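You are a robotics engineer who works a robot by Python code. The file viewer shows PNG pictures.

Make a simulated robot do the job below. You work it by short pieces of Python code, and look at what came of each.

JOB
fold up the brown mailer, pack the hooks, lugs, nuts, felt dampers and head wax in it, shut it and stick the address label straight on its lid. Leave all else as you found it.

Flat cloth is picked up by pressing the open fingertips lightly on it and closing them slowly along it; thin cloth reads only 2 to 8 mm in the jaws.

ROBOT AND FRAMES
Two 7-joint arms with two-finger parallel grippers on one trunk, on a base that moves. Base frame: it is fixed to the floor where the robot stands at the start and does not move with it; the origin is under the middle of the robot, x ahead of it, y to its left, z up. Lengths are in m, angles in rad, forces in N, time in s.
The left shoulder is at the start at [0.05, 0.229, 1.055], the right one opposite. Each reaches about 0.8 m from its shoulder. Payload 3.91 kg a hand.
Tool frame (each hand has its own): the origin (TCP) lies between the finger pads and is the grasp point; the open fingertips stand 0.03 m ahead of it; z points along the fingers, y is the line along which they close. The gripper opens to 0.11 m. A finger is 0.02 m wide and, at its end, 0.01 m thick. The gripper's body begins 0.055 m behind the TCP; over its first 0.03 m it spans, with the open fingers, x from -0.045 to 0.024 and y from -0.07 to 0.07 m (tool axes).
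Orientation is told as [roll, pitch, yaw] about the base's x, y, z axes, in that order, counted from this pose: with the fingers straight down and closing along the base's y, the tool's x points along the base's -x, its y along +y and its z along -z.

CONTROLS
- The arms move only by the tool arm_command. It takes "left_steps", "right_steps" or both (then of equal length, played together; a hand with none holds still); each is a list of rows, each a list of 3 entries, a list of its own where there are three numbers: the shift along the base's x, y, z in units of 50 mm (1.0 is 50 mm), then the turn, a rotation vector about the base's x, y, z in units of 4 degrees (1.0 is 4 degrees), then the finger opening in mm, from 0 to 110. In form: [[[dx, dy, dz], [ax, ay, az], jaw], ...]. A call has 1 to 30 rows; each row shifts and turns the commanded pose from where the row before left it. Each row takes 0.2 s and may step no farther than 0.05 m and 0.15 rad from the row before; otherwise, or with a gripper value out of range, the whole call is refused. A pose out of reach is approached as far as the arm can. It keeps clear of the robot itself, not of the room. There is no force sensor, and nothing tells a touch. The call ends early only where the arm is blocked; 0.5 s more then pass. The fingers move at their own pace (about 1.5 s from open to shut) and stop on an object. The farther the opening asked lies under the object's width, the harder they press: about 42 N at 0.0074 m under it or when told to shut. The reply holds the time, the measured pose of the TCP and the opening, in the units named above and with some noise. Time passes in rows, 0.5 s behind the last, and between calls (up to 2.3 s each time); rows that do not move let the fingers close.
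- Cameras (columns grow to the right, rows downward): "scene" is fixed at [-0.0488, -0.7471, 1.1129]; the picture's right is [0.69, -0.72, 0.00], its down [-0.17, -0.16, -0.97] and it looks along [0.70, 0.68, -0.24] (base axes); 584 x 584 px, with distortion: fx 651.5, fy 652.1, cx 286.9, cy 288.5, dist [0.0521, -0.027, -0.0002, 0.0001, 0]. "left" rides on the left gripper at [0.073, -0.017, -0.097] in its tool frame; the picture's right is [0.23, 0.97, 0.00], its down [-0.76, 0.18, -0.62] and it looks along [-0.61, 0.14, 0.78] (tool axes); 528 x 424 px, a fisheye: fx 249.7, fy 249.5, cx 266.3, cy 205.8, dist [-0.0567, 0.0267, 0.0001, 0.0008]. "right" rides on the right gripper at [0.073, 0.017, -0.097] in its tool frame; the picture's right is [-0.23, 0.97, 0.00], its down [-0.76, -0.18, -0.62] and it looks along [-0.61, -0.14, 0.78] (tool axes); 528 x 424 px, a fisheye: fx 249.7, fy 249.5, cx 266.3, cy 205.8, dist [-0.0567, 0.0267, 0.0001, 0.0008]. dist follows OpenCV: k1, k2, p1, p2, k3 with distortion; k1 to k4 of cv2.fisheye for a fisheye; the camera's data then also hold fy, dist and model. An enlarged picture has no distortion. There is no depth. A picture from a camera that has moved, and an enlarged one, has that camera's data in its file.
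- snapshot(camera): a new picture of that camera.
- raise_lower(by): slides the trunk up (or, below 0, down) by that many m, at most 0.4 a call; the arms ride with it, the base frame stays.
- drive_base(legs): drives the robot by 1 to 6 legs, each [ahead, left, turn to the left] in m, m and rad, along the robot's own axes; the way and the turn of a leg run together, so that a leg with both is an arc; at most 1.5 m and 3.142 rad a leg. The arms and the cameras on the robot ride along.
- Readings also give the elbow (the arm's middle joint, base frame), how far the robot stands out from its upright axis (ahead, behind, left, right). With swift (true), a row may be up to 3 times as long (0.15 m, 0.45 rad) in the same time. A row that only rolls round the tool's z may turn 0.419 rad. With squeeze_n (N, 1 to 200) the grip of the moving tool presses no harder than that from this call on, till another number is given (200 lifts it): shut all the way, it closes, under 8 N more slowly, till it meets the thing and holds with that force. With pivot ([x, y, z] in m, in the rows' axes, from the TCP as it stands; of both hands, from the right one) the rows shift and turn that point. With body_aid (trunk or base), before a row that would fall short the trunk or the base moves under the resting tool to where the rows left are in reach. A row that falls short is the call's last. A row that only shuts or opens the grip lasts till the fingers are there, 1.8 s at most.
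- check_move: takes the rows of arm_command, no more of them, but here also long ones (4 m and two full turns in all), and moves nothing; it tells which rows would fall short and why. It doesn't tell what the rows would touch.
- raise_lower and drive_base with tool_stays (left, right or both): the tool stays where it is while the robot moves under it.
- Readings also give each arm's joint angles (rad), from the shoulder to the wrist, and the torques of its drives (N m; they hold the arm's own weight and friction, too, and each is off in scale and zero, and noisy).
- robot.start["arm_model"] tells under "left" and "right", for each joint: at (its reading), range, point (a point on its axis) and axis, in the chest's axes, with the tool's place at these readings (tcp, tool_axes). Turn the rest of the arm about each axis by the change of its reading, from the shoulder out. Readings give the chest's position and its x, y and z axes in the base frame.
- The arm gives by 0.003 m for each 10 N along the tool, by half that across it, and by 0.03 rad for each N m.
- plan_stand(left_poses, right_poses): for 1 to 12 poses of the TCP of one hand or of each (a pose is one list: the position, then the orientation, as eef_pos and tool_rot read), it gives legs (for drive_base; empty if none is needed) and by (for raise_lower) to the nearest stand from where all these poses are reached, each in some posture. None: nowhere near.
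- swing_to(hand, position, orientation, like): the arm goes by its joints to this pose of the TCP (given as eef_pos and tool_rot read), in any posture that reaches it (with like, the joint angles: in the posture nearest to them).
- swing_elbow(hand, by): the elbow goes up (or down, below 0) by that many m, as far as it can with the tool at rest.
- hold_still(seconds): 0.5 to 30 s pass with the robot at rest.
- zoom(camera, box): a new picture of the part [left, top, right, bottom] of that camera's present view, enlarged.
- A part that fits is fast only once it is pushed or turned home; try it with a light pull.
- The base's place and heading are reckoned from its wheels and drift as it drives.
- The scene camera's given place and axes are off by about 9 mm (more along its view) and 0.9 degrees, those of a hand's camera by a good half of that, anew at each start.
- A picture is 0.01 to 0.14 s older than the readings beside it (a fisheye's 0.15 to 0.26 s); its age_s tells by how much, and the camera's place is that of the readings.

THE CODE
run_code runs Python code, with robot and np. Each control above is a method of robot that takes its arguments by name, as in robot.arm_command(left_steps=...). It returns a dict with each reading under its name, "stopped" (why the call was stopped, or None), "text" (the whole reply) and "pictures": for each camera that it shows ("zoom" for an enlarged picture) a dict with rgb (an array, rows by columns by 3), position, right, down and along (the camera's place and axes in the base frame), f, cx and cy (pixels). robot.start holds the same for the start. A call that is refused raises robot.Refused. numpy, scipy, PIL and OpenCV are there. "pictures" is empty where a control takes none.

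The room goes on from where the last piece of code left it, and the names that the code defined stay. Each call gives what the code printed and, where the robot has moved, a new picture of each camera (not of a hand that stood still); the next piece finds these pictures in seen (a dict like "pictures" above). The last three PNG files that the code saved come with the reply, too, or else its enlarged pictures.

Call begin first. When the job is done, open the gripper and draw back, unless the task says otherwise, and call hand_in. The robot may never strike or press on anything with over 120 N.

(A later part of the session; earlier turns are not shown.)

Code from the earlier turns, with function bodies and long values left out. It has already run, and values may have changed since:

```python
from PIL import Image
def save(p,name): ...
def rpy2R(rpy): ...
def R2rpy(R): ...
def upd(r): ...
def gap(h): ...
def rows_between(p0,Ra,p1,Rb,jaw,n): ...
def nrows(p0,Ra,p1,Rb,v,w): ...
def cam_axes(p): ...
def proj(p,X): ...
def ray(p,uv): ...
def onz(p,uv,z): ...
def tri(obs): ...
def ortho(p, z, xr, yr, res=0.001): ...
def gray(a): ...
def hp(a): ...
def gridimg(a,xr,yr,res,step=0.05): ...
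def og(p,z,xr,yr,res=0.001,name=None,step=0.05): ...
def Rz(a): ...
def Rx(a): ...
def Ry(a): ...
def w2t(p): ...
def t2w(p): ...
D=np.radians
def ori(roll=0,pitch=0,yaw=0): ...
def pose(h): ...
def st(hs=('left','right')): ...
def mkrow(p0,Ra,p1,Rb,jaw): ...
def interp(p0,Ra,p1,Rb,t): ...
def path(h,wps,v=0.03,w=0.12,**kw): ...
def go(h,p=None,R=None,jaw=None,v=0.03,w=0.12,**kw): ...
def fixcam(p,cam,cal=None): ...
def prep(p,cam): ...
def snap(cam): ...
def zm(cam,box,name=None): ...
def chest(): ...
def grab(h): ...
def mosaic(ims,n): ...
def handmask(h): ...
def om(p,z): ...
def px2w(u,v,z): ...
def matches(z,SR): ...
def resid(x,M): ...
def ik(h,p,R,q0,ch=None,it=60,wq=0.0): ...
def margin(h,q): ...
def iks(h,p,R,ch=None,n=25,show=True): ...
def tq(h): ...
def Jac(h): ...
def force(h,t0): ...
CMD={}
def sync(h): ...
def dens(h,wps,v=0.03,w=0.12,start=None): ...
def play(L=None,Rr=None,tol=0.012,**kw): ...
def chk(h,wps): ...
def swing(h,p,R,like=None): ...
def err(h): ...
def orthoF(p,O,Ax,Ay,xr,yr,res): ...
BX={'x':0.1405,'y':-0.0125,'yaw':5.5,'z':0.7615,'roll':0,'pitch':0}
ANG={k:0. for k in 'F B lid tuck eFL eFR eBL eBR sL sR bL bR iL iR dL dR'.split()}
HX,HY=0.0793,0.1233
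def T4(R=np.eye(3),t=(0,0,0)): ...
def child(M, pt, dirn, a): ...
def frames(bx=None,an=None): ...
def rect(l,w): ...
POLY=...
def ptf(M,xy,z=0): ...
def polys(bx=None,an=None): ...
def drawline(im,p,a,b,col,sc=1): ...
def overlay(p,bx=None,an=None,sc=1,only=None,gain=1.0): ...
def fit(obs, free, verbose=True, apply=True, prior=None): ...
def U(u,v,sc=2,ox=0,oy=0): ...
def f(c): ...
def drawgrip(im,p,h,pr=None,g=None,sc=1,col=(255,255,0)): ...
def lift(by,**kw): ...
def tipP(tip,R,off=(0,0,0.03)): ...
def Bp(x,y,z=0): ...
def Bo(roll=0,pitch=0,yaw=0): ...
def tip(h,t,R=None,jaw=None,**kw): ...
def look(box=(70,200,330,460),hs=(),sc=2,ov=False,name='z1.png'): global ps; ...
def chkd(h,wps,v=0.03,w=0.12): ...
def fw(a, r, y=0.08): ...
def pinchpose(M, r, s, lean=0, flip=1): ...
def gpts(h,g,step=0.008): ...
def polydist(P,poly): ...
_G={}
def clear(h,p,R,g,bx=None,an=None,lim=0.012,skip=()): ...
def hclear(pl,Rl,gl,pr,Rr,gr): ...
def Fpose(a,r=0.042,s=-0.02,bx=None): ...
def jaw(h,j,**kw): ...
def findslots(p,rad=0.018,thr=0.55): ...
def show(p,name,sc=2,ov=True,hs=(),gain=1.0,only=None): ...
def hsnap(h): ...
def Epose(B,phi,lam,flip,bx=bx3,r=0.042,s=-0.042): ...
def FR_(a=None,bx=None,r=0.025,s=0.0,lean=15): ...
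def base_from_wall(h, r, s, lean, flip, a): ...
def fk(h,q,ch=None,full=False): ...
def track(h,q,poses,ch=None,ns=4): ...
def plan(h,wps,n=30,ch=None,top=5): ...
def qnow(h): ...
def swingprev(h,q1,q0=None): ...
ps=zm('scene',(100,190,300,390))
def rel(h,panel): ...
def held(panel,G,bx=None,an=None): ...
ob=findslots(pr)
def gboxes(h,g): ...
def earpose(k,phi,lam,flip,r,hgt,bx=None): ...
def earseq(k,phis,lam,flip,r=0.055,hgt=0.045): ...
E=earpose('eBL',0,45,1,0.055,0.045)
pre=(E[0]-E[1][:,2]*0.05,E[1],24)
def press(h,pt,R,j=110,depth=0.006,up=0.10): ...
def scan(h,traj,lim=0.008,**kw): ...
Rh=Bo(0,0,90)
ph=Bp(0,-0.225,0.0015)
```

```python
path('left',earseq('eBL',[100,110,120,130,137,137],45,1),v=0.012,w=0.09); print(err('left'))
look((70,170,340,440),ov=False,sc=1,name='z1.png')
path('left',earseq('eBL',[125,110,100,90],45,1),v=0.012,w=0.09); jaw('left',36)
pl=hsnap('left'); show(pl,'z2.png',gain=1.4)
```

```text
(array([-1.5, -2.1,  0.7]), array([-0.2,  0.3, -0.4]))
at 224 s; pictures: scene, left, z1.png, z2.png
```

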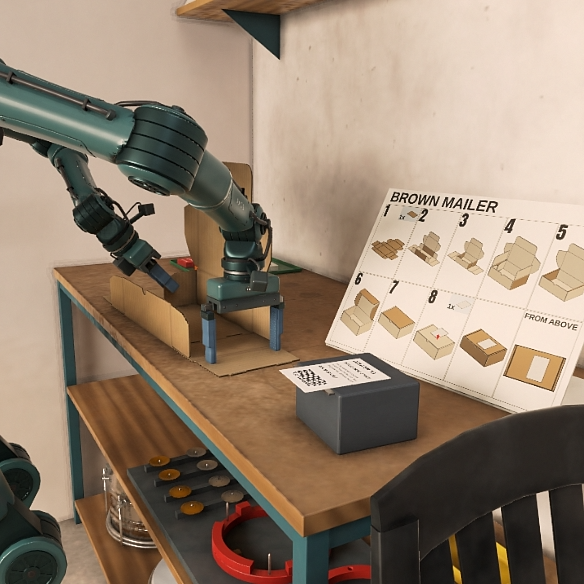

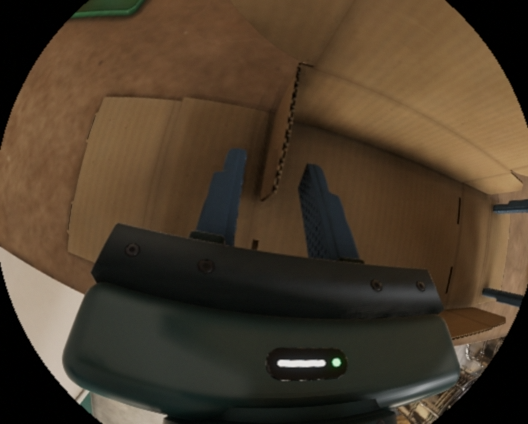

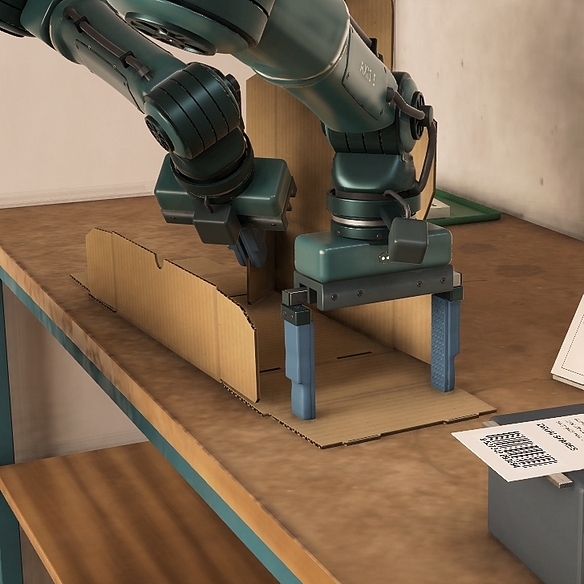

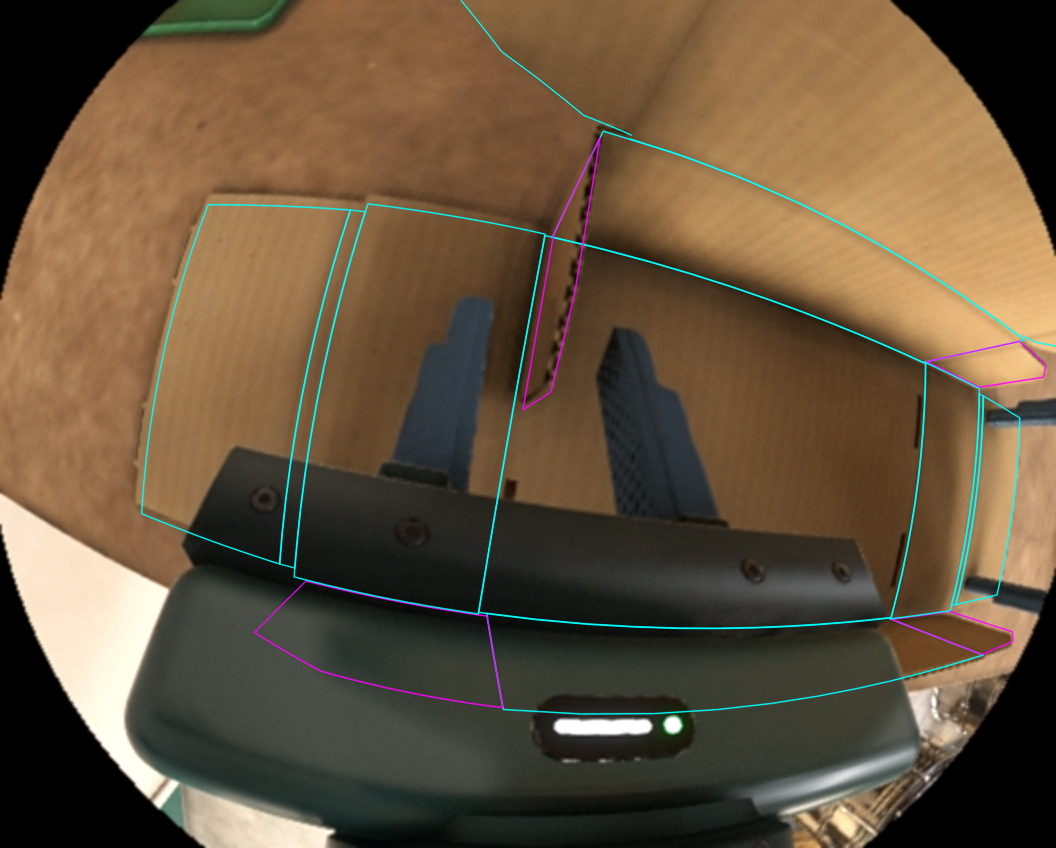

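```python
p0,R_=CMD['left']; go('left',p0-R_[:,2]*0.04+[0,0,0.04],R_,v=0.02); st(['left'])
for lam in (90,105):
  for flip in (1,-1):
    E=earpose('eFL',0,lam,flip,0.056,0.038); pre=(E[0]+[0,0,0.06],E[1],24); sq=earseq('eFL',range(20,141,20),lam,flip,0.056,0.038)
    print(lam,flip,np.round(np.degrees(R2rpy(E[1]))),chkd('left',[pre,E]+sq)[:230])
    print('   ',[clear('left',*sq[i],3,None,{'eFL':20*i+20},skip=('eFL',)) for i in (3,6)])
```

```text
left [0.0893 0.1261 0.8986] [  -0.3   43.1 -175.3] gap 0.0355 q [ 1.41  0.62 -1.99  2.2   0.41 -1.45 -1.23] el [-0.04  0.4   1.14]
t 225.9 stopped None chest [-0.3375 -0.0037  1.1894]
90 1 [  1.   0. -85.] every row is in reach
    [{'dL': (9, 'cam')}, {}]
90 -1 [-1. -0. 95.] left hand would fall short: row 9, 10, 11, 12, 13, 14, 15, 16, 17, 18, 19, 20, 21, 22, 23, 24, 25 (row 9: joint 3, 7 at its end (1 is at the shoulder); short by 0.008 m and 0.157 rad; another posture of the arm reaches the last po
    [{}, {}]
105 1 [  1.  15. -85.] every row is in reach
    [{}, {'F': (8, 'fin+')}]
105 -1 [ -1. -15.  95.] left hand would fall short: row 9, 10, 11, 12, 13, 14, 15, 16, 17, 18, 19, 20, 21, 22, 23, 24, 25 (row 9: joint 7 at its end (1 is at the shoulder); short by 0.005 m and 0.122 rad; another posture of the arm reaches the last pose;
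    [{}, {'F': (8, 'fin-')}]
at 226 s; pictures: scene, left
```

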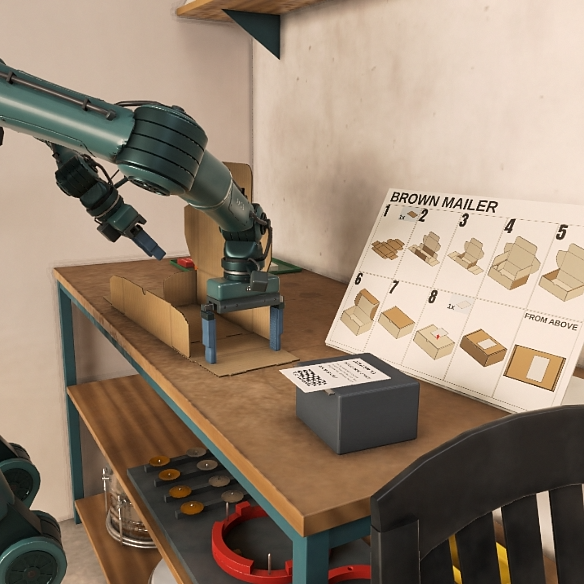

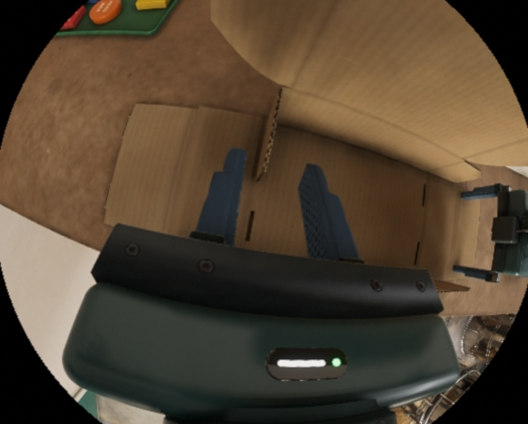

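```python
def foldear(h,k,lam,flip,r,hgt,top=137,dry=False,via=()):
    E=earpose(k,ANG[k],lam,flip,r,hgt); pre=(E[0]-E[1][:,2]*0.055,E[1],24)
    phis=list(np.arange(ANG[k]+10,top-3,10))+[top,top]; sq=earseq(k,phis,lam,flip,r,hgt); w={}
    for ph_,q in zip(phis,sq):
        for kk,v in clear(h,*q,3,None,{k:ph_},skip=(k,)).items():
            if kk not in w or v[0]<w[kk][0]: w[kk]=(*v,ph_)
    c=scan(h,dens(h,list(via)+[pre,E])); t=chkd(h,list(via)+[pre,E]+sq[1::2])
    print('approach',c,'fold',w,t,hclear(*sq[-1],3,*CMD['right'],110) if h=='left' else hclear(*CMD['left'],110,*sq[-1],3))
    if dry or not t.startswith('every') or any(v[0]<3 for v in list(c.values())+list(w.values())): return False
    path(h,list(via)+[pre]); path(h,[E],v=0.012); jaw(h,0); print('gap',gap(h),err(h))
    if gap(h)<0.001: print('no card in jaws'); return False
    path(h,sq,v=0.012,w=0.09); print(err(h))
    path(h,earseq(k,[125,110,100,90],lam,flip,r,hgt),v=0.012,w=0.09); jaw(h,30); ANG[k]=90
    p0,R_=CMD[h]; go(h,p0-R_[:,2]*0.03+[0,0,0.02],R_,v=0.02); return True
if foldear('left','eFL',101,1,0.056,0.04):
    pl=hsnap('left'); show(pl,'z2.png',gain=1.4)
```

```text
approach {} fold {} every row is in reach (209, 'cam', 'back')
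gap 0.0021 (array([ 0.9, -1.4, -0.6]), array([-0.4,  0.1,  0.1]))
(array([0.3, 1.2, 0.4]), array([ 0.4,  0.2, -0.1]))
at 242 s; pictures: scene, left, z2.png
```

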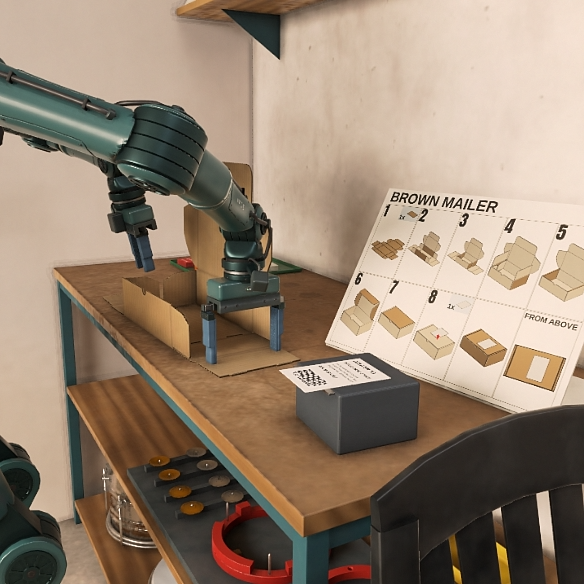

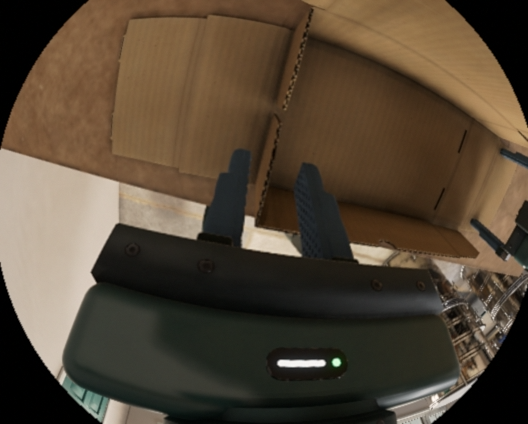

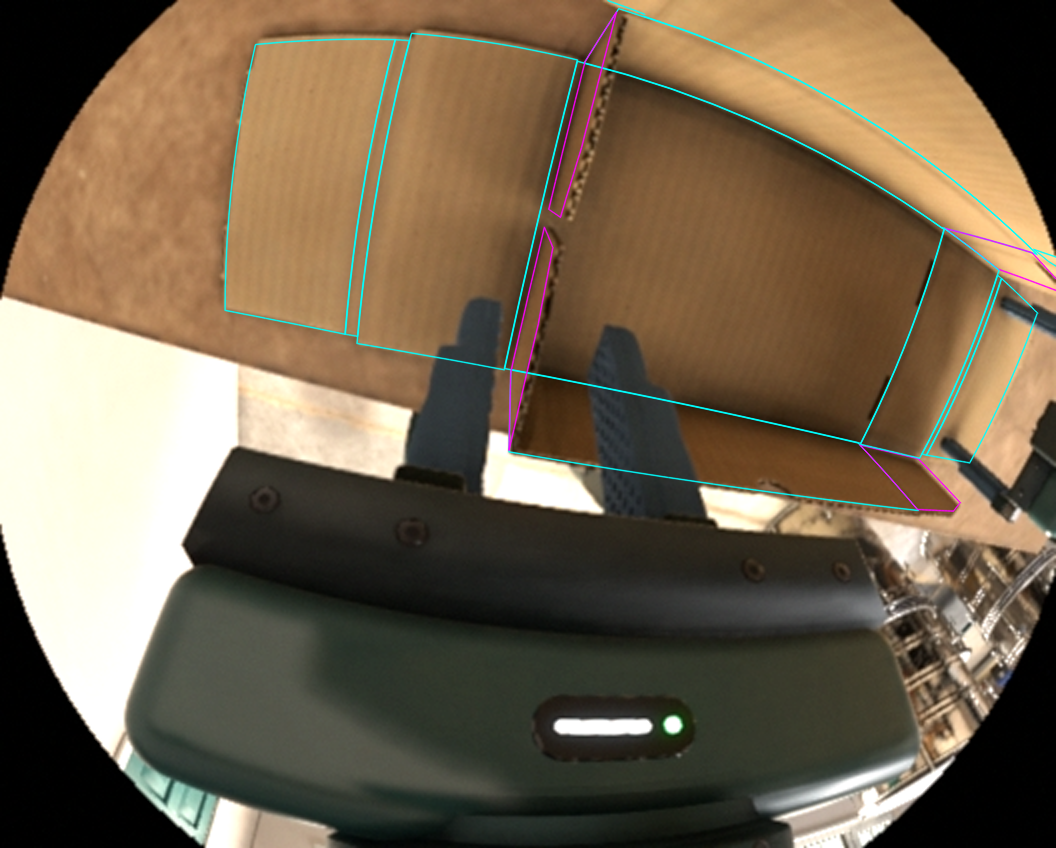

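```python
go('right',CMD['right'][0]+[0,0,0.02],v=0.01); go('right',CMD['right'][0]+[0,-0.01,0.11],v=0.025)
Rh=Bo(0,0,-90); ph=Bp(0,0.225,0.0015)
wp=[(CMD['left'][0]+[0,0.03,0.02],CMD['left'][1]),(tipP(ph+[-0.02,0.01,0.11],Rh),Rh,110)]
print(scan('left',dens('left',wp+[(tipP(ph+[0,0,0.1],Rh),Rh,110),(tipP(ph+[0,0,0.012],Rh),Rh,110)]),lim=0.015))
path('left',wp)
pl=hsnap('left'); pr=snap('right'); fit(findslots(pr,0.008)+findslots(pl,0.008,0.8),['x','y','yaw'])
press('left',ph,Rh)
if foldear('right','eFR',101,-1,0.056,0.04):
    pr=hsnap('right'); show(pr,'z2.png',gain=1.4)
```

```text
{'table': (15, 'tip+', 19), 'bL': (14, 'tip-', 19), 'iL': (12, 'tip+', 19)}
FR 0.89; BR 0.89; 

{'x': 0.1239, 'y': 0.0085, 'yaw': 3.9346} {} res mm [0.5 0.5]
press left [ 1.8 -2.1  5. ]
approach {} fold {} every row is in reach (209, 'back', 'cam')
gap 0.0021 (array([0.2, 0.2, 2.2]), array([-0.1, -0.1,  0.3]))
(array([ 0.1, -1.7,  2.4]), array([ 0.1, -0.4,  0.3]))
at 267 s; pictures: scene, right, left, z2.png
```

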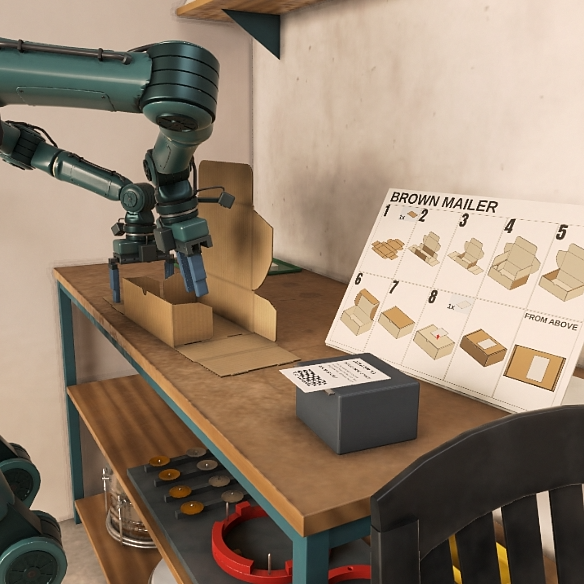

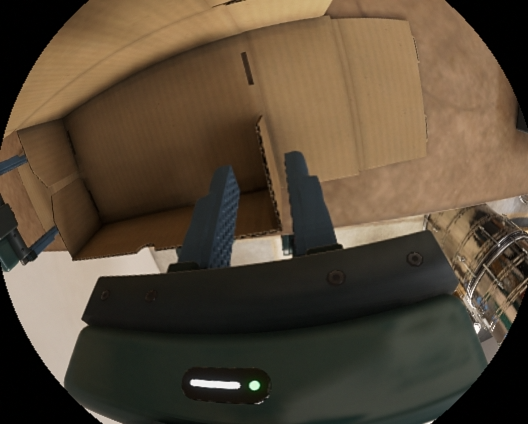

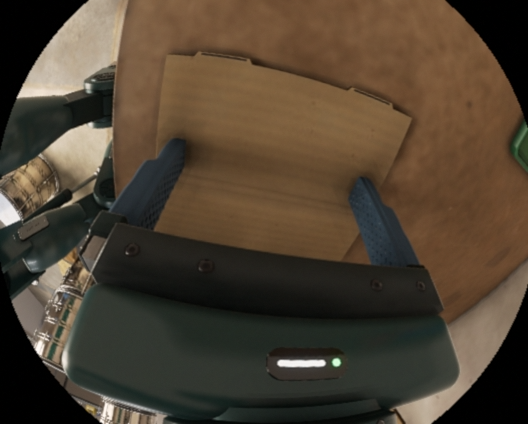

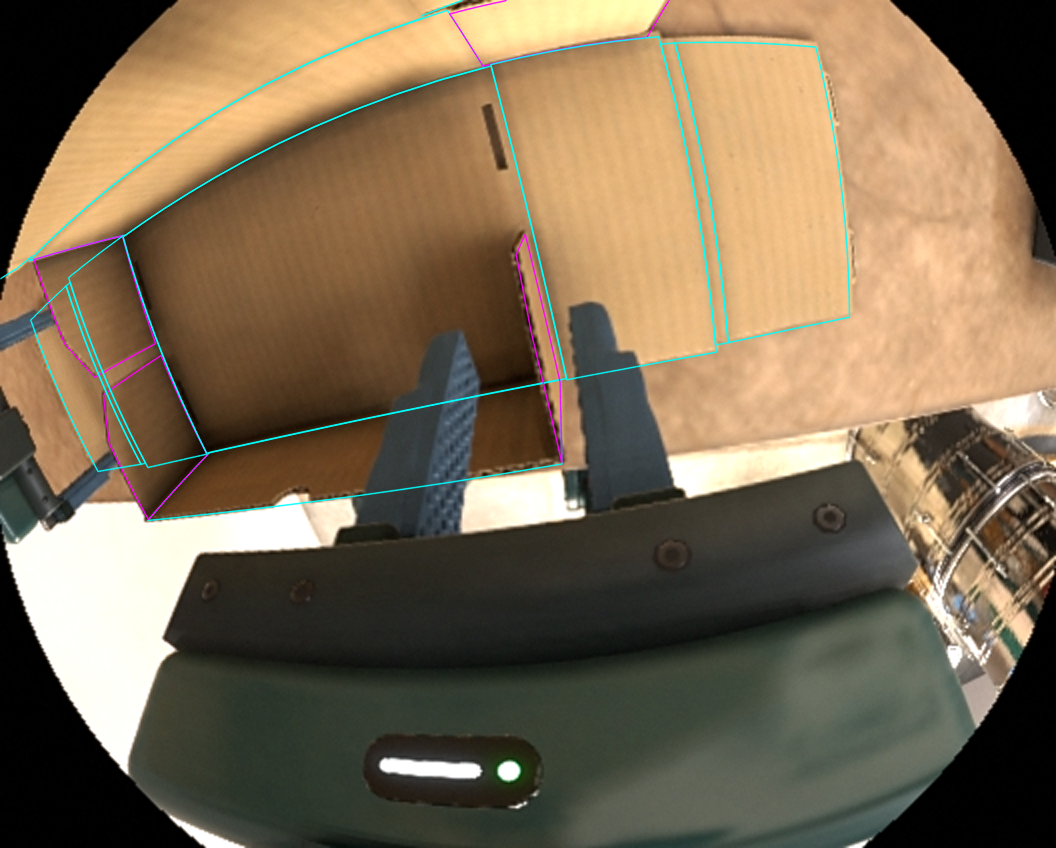

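```python
for lam in (42,45,48):
    for r,hgt in ((0.055,0.045),(0.05,0.052),(0.055,0.055),(0.048,0.056)):
        w={}
        for phi in list(range(0,131,10))+[137]:
            for k,v in clear('right',*earpose('eBR',phi,lam,-1,r,hgt),3,None,{'eBR':phi},lim=0.015,skip=('eBR',)).items():
                if k not in w or v[0]<w[k][0]: w[k]=(*v,phi)
        print(lam,r,hgt,w)
st()
```

```text
42 0.055 0.045 {'dR': (14, 'cam', 10), 'eFR': (-1, 'back', 80), 'F': (2, 'back', 80)}
42 0.05 0.052 {'dR': (10, 'cam', 0), 'eFR': (3, 'back', 80), 'F': (11, 'back', 80), 'lid': (12, 'body', 137)}
42 0.055 0.055 {'eFR': (6, 'back', 80), 'F': (10, 'back', 80)}
42 0.048 0.056 {'dR': (10, 'cam', 10), 'eFR': (7, 'back', 80), 'lid': (11, 'body', 137)}
45 0.055 0.045 {'dR': (6, 'cam', 10), 'eFR': (0, 'fin-', 80), 'F': (7, 'back', 80), 'lid': (13, 'body', 137)}
45 0.05 0.052 {'dR': (3, 'cam', 10), 'eFR': (7, 'fin-', 80), 'lid': (9, 'body', 137)}
45 0.055 0.055 {'dR': (9, 'cam', 10), 'eFR': (8, 'fin-', 80), 'F': (14, 'back', 80), 'lid': (13, 'body', 137)}
45 0.048 0.056 {'dR': (5, 'cam', 10), 'eFR': (12, 'back', 80), 'lid': (8, 'body', 137)}
48 0.055 0.045 {'dR': (-1, 'cam', 10), 'eFR': (1, 'fin-', 80), 'F': (12, 'back', 80), 'lid': (10, 'body', 137)}
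48 0.05 0.052 {'dR': (-1, 'cam', 10), 'eFR': (9, 'fin-', 80), 'lid': (7, 'body', 137)}
48 0.055 0.055 {'dR': (4, 'cam', 10), 'eFR': (9, 'tip-', 80), 'lid': (10, 'body', 137)}
48 0.048 0.056 {'dR': (1, 'cam', 10), 'eFR': (13, 'fin-', 80), 'lid': (5, 'body', 137)}
left [0.1062 0.2309 0.7919] [  0.1  -0.1 -85.4] gap 0.1091 q [ 1.09  0.8  -1.56  1.63  1.2  -1.26 -0.62] el [-0.09  0.44  1.08]
right [ 0.0951 -0.1122  0.8814] [   0.3   12.2 -175.9] gap 0.0299 q [ 1.52  0.6  -1.92  1.93  1.17 -1.19 -1.75] el [-0.02 -0.39  1.17]
t 266.6 stopped None chest [-0.3383 -0.0039  1.1886]
at 267 s; pictures: none, as the robot has not moved
```

```python
via=[]
for ph_,off in ((90,[-0.02,-0.02,0.05]),(60,[-0.03,-0.05,0.04]),(30,[-0.02,-0.06,0.04])):
    E=earpose('eBR',ph_,44,-1,0.051,0.055); via.append((E[0]+off,E[1],24))
if foldear('right','eBR',44,-1,0.051,0.055,via=via):
    pr=hsnap('right'); show(pr,'z2.png',gain=1.2); look((70,170,340,440),sc=1)
```

```text
approach {} fold {'dR': (8, 'cam', np.float64(10.0)), 'eFR': (9, 'fin-', np.float64(80.0)), 'lid': (11, 'body', 137)} every row is in reach (84, 'wrist', 'wrist')
gap 0.0018 (array([ 0.3,  1. , -1.2]), array([ 0.2, -0.2,  0.1]))
(array([ 0.8, -0.6,  0.1]), array([-0. ,  0.2,  0.1]))
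at 285 s; pictures: scene, right, z2.png, z1.png
```

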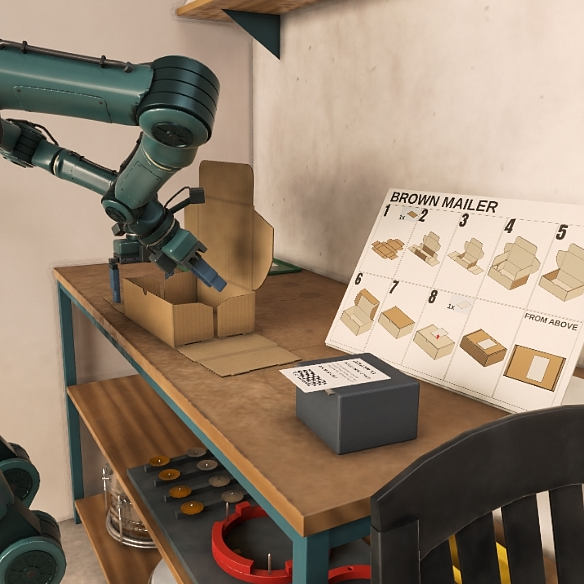

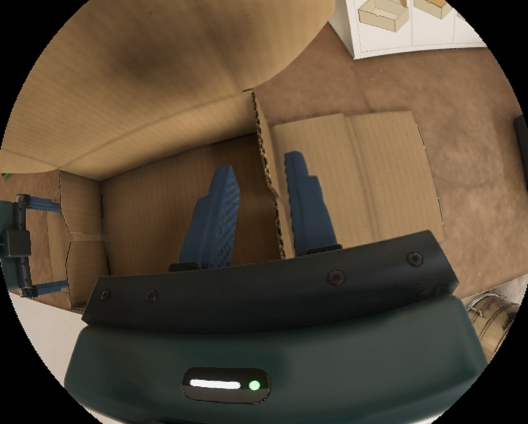

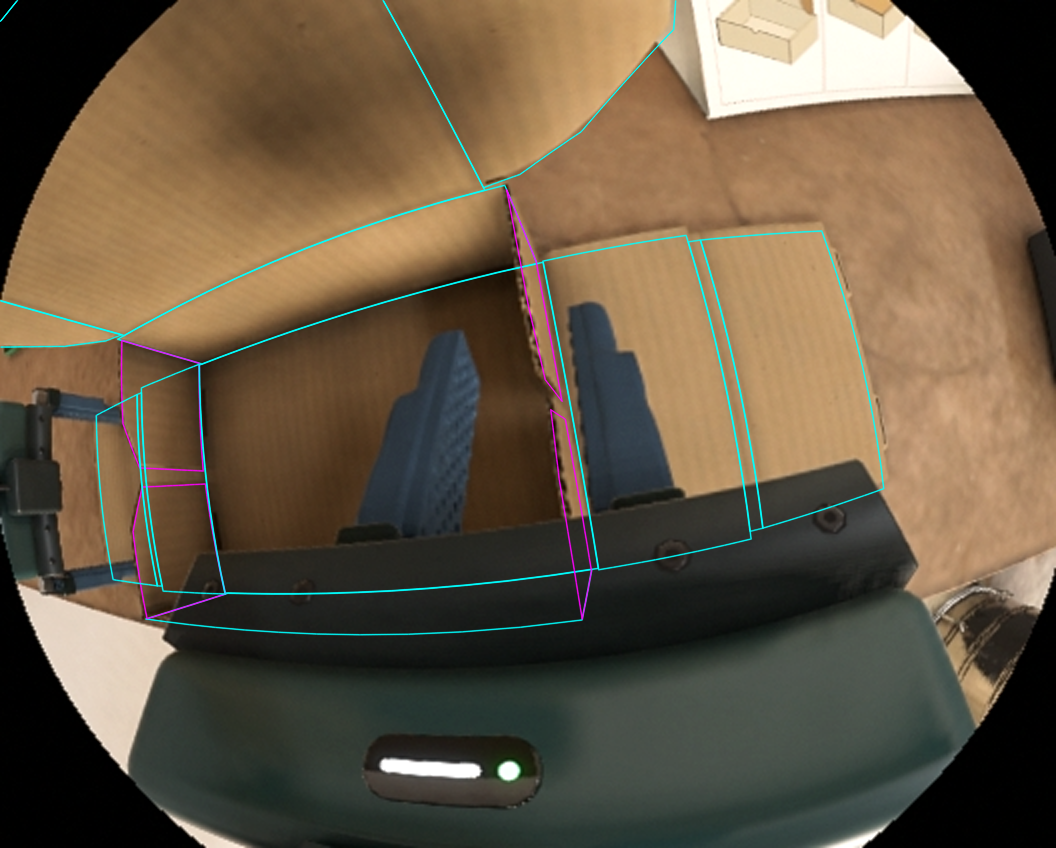

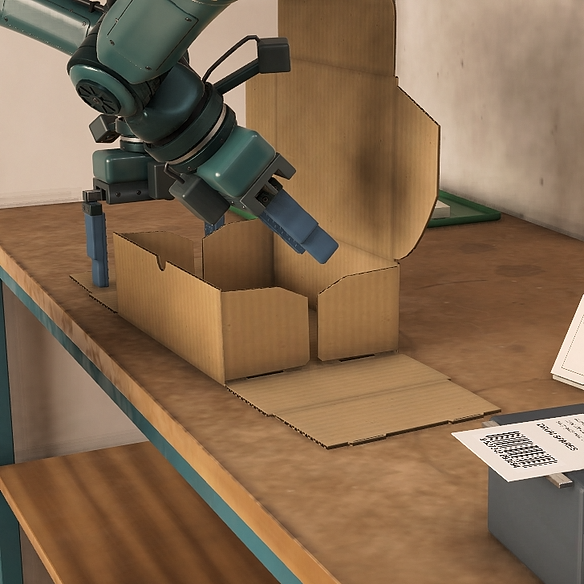

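```python
def sidepose(s,P,rho,j,x=-0.01):
    # P: (u,z) of the inner finger's pad corner; j jaw in mm
    c=np.array([np.cos(D(rho)),-np.sin(D(rho))]); T=np.array(P)+c*j/2000; R=Bo(-s*rho,0,0)
    return tipP(Bp(x,s*T[0],T[1]),R),R,j
def backc(s,K,rho,j=0):
    c=np.array([np.cos(D(rho)),-np.sin(D(rho))]); return sidepose(s,np.array(K)+0.010*c,rho,j)
def raiseseq(s,als):
    out=[]
    for al in als:
        r=np.interp(al,[0,50,85],[0.143,0.142,0.13]); a=D(al)
        out.append(backc(s,(HY+r*np.cos(a)+0.0015*np.sin(a),r*np.sin(a)-0.0015*np.cos(a)),np.interp(al,[0,70,100],[40,40,30])))
    return out
def rollpose(s,be,r=0.05,extra=0.0,j=None):
    b=D(be); H=np.array([HY-0.007*np.sin(b/2),0.078+0.007*np.cos(b/2)])
    C=H+r*np.array([-np.sin(b),np.cos(b)])+0.0015*np.array([np.cos(b),np.sin(b)])
    rho=np.interp(be,[30,60,100,150],[30,25,25,0]); c=np.array([np.cos(D(rho)),-np.sin(D(rho))])
    P=C+0.010*c*np.clip((90-rho-be)/10+0.5,0,1)
    if j is None: j=(HY+0.0015+np.interp(be,[30,70,95,150,180],[0.012,0.014,0.002,0.002,0.001])+extra-P[0])/c[0]*1000
    return sidepose(s,P,rho,j)
def holdF(h,a=None,bx=None,yy=0.045):
    sg=1 if h=='left' else -1
    return pinchpose(frames(bx,{'F':ANG['F'] if a is None else a})['F'],0.025,-sg*yy,-sg*15,sg)
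s=-1
for be in range(30,181,15):
    q=rollpose(s,be); an=dict(sR=90,bR=be/2,iR=be/2)
    print(be,round(q[2]),clear('right',*q,None,an),hclear(*holdF('left'),3,*q))
```

```text
30 35 {'iR': (0, 'tip+')} (125, 'back', 'tip+')
45 48 {'iR': (0, 'tip+')} (113, 'back', 'tip+')
60 57 {'iR': (0, 'tip+')} (105, 'back', 'tip+')
75 72 {'sR': (12, 'tip-'), 'iR': (0, 'tip+')} (92, 'back', 'tip+')
90 67 {'eFR': (8, 'tip-'), 'eBR': (9, 'tip-'), 'sR': (4, 'tip-'), 'iR': (0, 'tip+')} (93, 'back', 'tip+')
105 62 {'eFR': (5, 'tip-'), 'eBR': (7, 'tip-'), 'sR': (2, 'tip-'), 'iR': (0, 'tip+')} (96, 'back', 'fin+')
120 56 {'eFR': (5, 'tip-'), 'eBR': (7, 'tip-'), 'sR': (2, 'tip-'), 'bR': (11, 'tip-'), 'iR': (0, 'tip+')} (84, 'back', 'body')
135 47 {'eFR': (5, 'tip-'), 'eBR': (7, 'tip-'), 'sR': (2, 'tip-'), 'bR': (7, 'fin-'), 'iR': (0, 'tip+')} (72, 'back', 'body')
150 37 {'eFR': (5, 'tip-'), 'eBR': (7, 'tip-'), 'sR': (2, 'fin-'), 'bR': (2, 'fin-'), 'iR': (0, 'tip+')} (64, 'back', 'body')
165 24 {'eFR': (5, 'tip-'), 'eBR': (6, 'fin-'), 'sR': (1, 'fin-'), 'bR': (2, 'fin-'), 'iR': (0, 'tip+')} (69, 'back', 'body')
180 11 {'eFR': (4, 'fin+'), 'eBR': (6, 'fin+'), 'sR': (1, 'fin-'), 'bR': (0, 'fin+'), 'iR': (0, 'tip+')} (75, 'back', 'body')
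at 285 s; pictures: none, as the robot has not moved
```

```python
W0=backc(-1,(0.305,0.018),40)
wpR=[(CMD['right'][0]+[-0.02,-0.03,0.04],CMD['right'][1]),([0.06,-0.25,0.95],Bo(0,0,90),0),(W0[0]+[-0.01,0.02,0.10],W0[1],0),W0]
print(scan('right',dens('right',wpR),lim=0.015),chkd('right',wpR+[backc(-1,(0.266,0.018),40)]+raiseseq(-1,range(10,101,15))+[rollpose(-1,be) for be in range(30,181,30)]))
path('right',wpR)
go('left',CMD['left'][0]+[0,0,0.02],v=0.01); go('left',CMD['left'][0]+[0,0,0.10],v=0.025)
pl=hsnap('left'); look((120,220,360,460),ov=True); fit(findslots(pl,0.008,0.7)+findslots(ps,0.005,0.9),['x','y','yaw'],apply=False)
show(pl,'z2.png',gain=1.3)
```

```text
{'table': (7, 'tip-', 35)} every row is in reach


Traceback (most recent call last):
  File "code61", line 7, in <module>
    pl=hsnap('left'); look((120,220,360,460),ov=True); fit(findslots(pl,0.008,0.7)+findslots(ps,0.005,0.9),['x','y','yaw'],apply=False)
                                                       ~~~^^^^^^^^^^^^^^^^^^^^^^^^^^^^^^^^^^^^^^^^^^^^^^^^^^^^^^^^^^^^^^^^^^^^^^^^^^^^^
  File "code19", line 13, in fit
    s=least_squares(f,x0,loss='soft_l1',f_scale=2); bx,an=un(s.x)
  File "code19", line 12, in f
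    return np.r_[np.concatenate(out),(x-x0)*0.01]
                 ~~~~~~~~~~~~~~^^^^^
ValueError: need at least one array to concatenate
at 296 s; pictures: scene, right, left, z1.png
```

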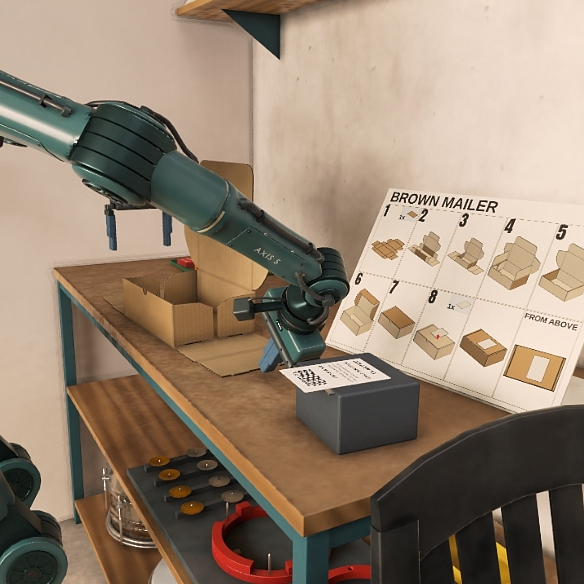

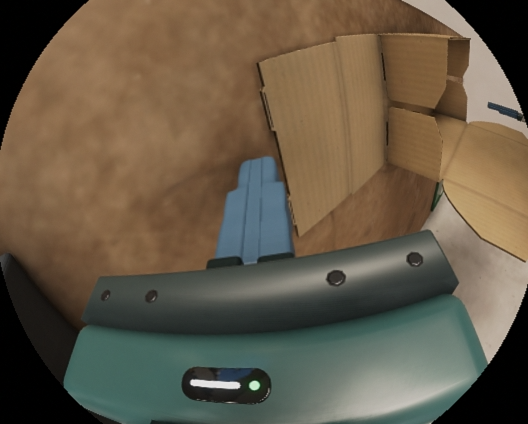

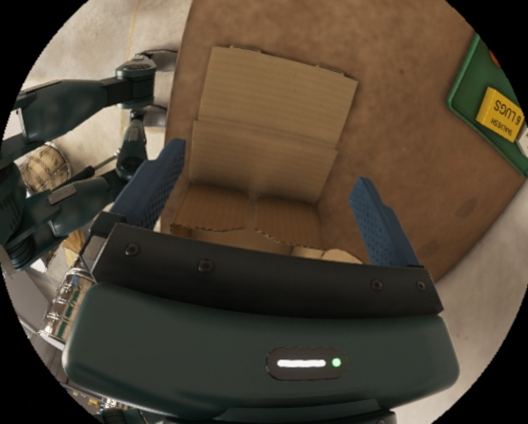

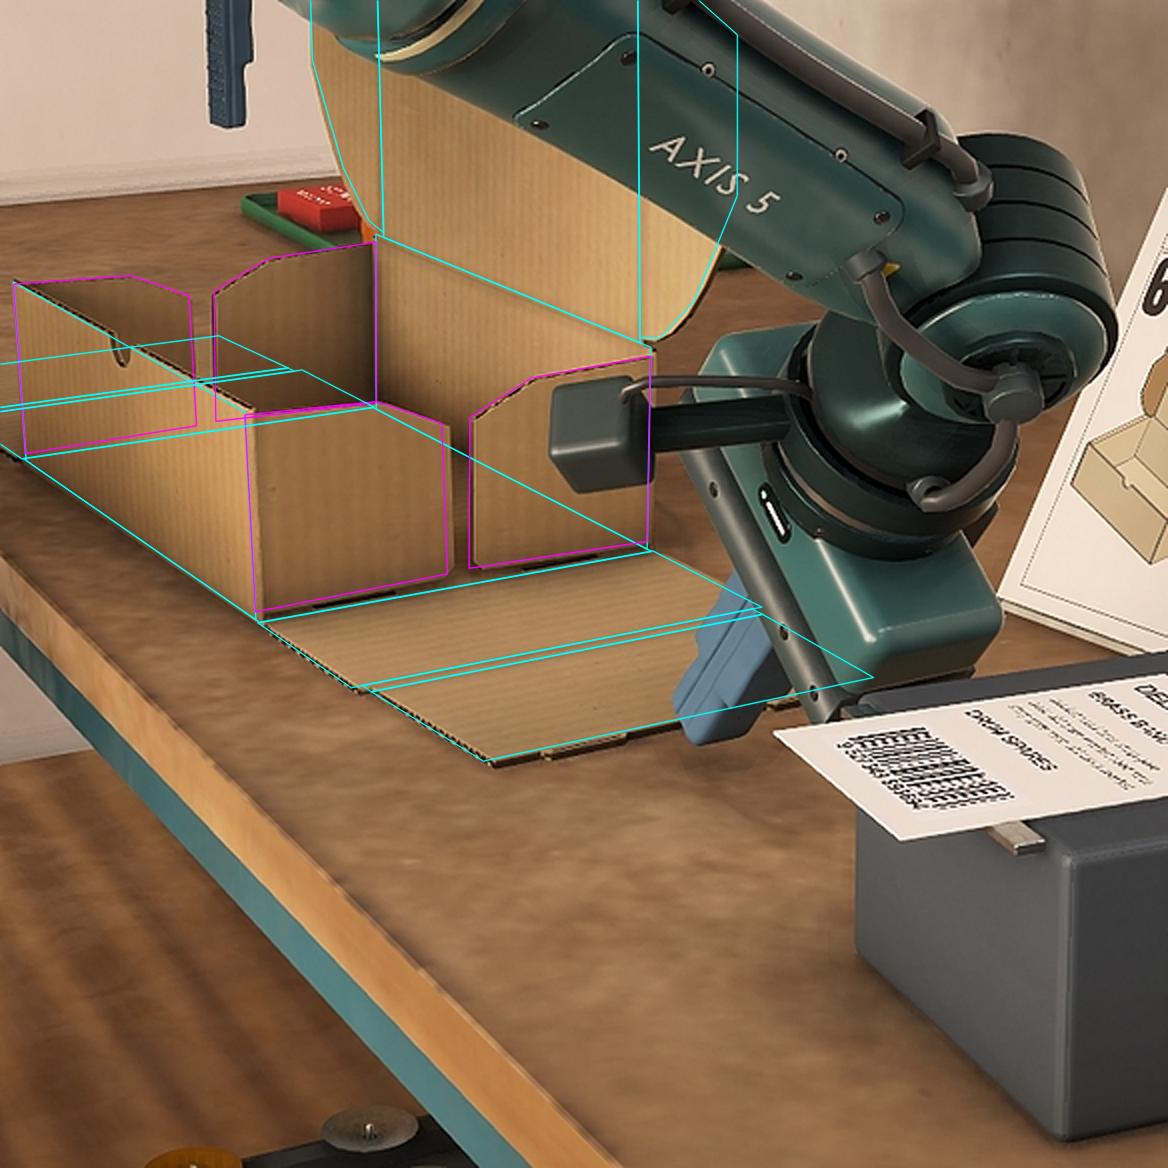

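```python
ANG['F']=90; BX['x']+=0.001
P=holdF('left'); pre=(P[0]-P[1][:,2]*0.075,P[1],24)
print(scan('left',dens('left',[pre,P]),lim=0.012))
path('left',[pre]); path('left',[P],v=0.015); jaw('left',0); print(gap('left'),err('left'))
tilt=dict(roll=-5.5,z=0.7615+0.030)
go('left',*holdF('left',84,tilt),v=0.008,w=0.03)
pr=hsnap('right'); Image.fromarray(overlay(pr,tilt,{'F':84},sc=2)).save('z1.png')
```

```text
{'F': (10, 'tip-', 6)}
0.0028 (array([ 1.2, -0.8, -1.1]), array([-0.1,  0.3, -0.3]))
at 302 s; pictures: scene, left, z1.png
```

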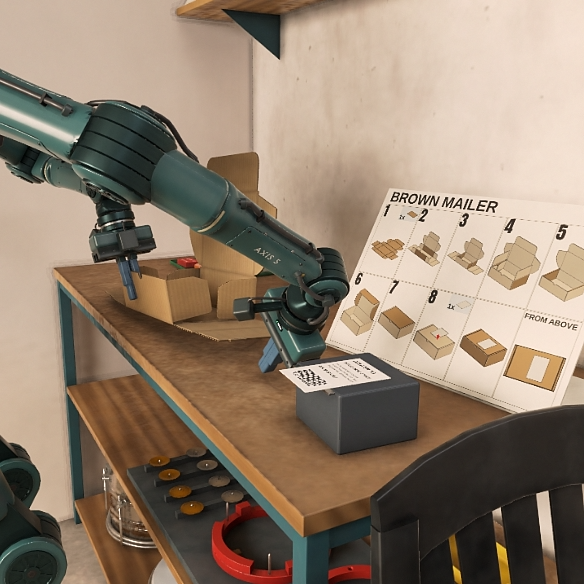

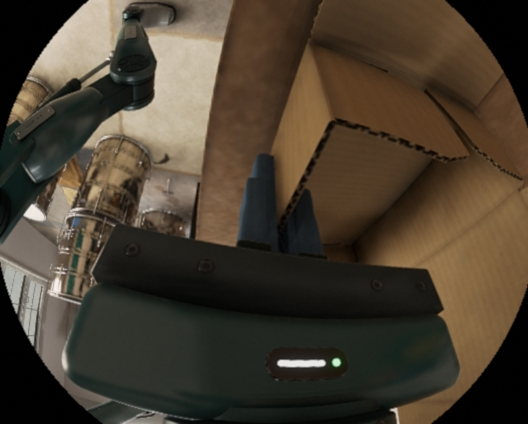

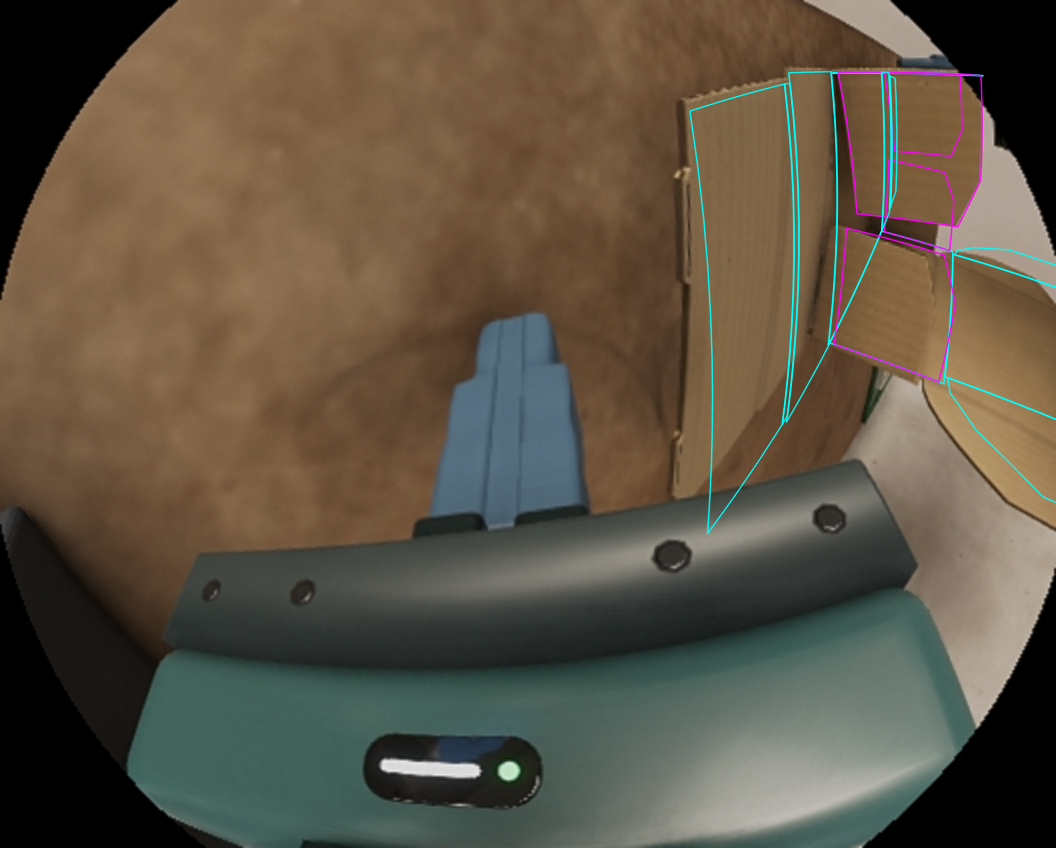

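```python
path('right',[backc(-1,(0.264,0.018),40)],v=0.012)
go('left',*holdF('left',90,dict(z=0.7612)),v=0.008,w=0.03); print(err('left'))
pr=hsnap('right'); show(pr,'z1.png',sc=1,ov=False)
path('right',raiseseq(-1,range(10,61,5)),v=0.013); print(err('left'),err('right'))
pr=hsnap('right'); Image.fromarray(overlay(pr,None,dict(sR=52,bR=9,iR=9),sc=2)).save('z2.png')
```

```text
(array([ 0.9, -1.1,  0.2]), array([-0.4,  0. , -0. ]))
(array([ 1. , -0.7,  0.1]), array([-0.2,  0. , -0. ])) (array([ 0.5, -0.7,  1.8]), array([ 0.2, -0. ,  0.4]))
at 308 s; pictures: scene, right, left, z1.png, z2.png
```

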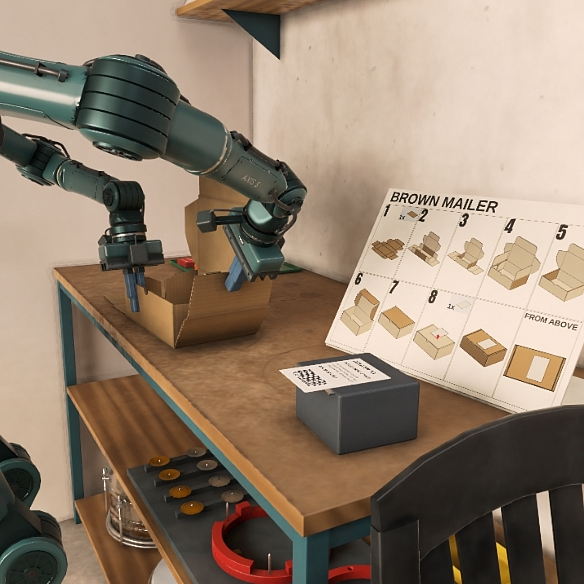

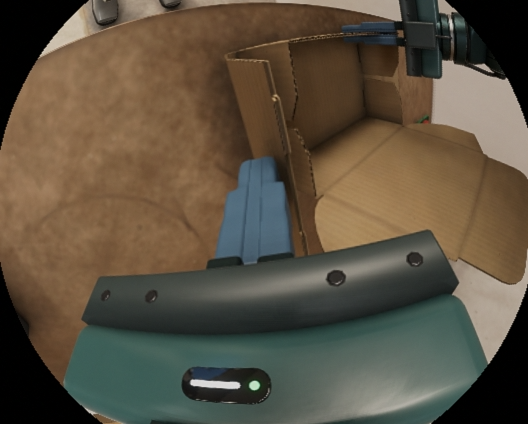

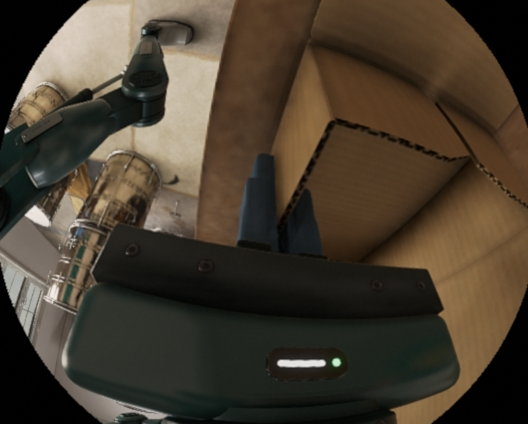

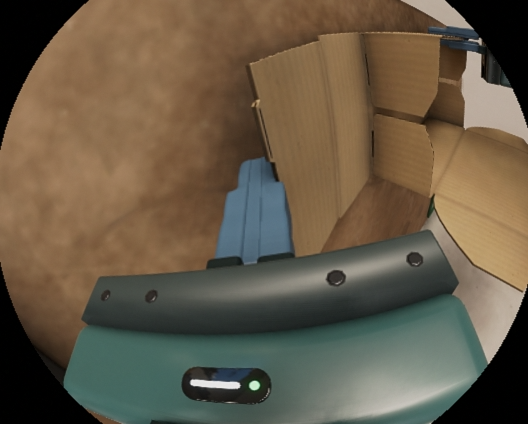

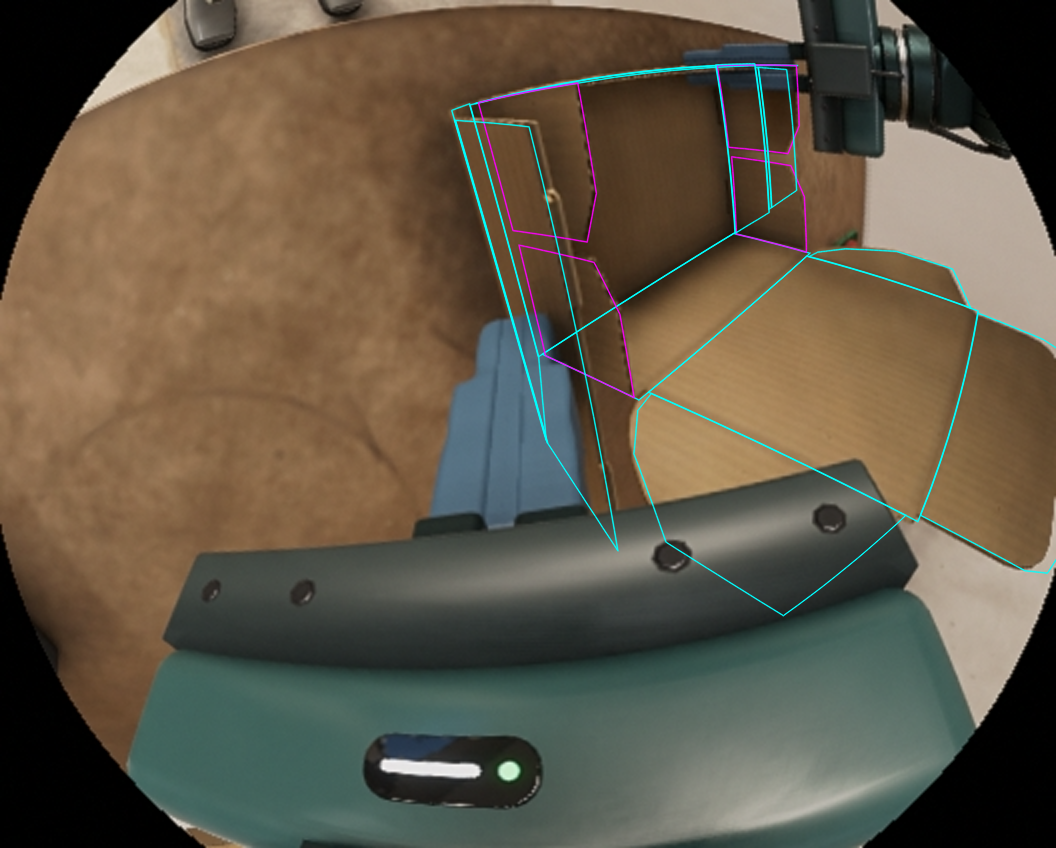

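```python
def runrows(h,rows,**kw):
    return play(rows,None,**kw) if h=='left' else play(None,rows,**kw)
path('right',raiseseq(-1,range(65,101,5)),v=0.013); print(err('left'),err('right'))
pr=hsnap('right'); a=overlay(pr,None,dict(sR=88,bR=15,iR=15),sc=2)[0:600,250:950]
rows=[rollpose(-1,be,j=j) for be,j in ((32,8),(35,16),(38,24),(42,32),(46,40),(50,48),(55,54),(60,58),(65,63),(70,68),(75,72))]
runrows('right',rows); print(err('left'),err('right'),gap('right'))
pr=hsnap('right'); b=overlay(pr,None,dict(sR=88,bR=37,iR=38),sc=2)[0:600,250:950]
mosaic([a,b],2).save('z1.png'); look((110,200,310,400),sc=1,name='z2.png')
```

```text
(array([ 1. , -0.7,  0.5]), array([-0.3, -0. , -0.1])) (array([ 1.1, -1.2, -0.2]), array([ 0.3, -0. ,  0.1]))
(array([ 0.9, -0.6,  0.1]), array([-0.1, -0. ,  0.2])) (array([ 1.6, -1.8,  2.1]), array([0.4, 0.2, 0.3])) 0.0717
at 314 s; pictures: scene, right, z1.png, z2.png
```

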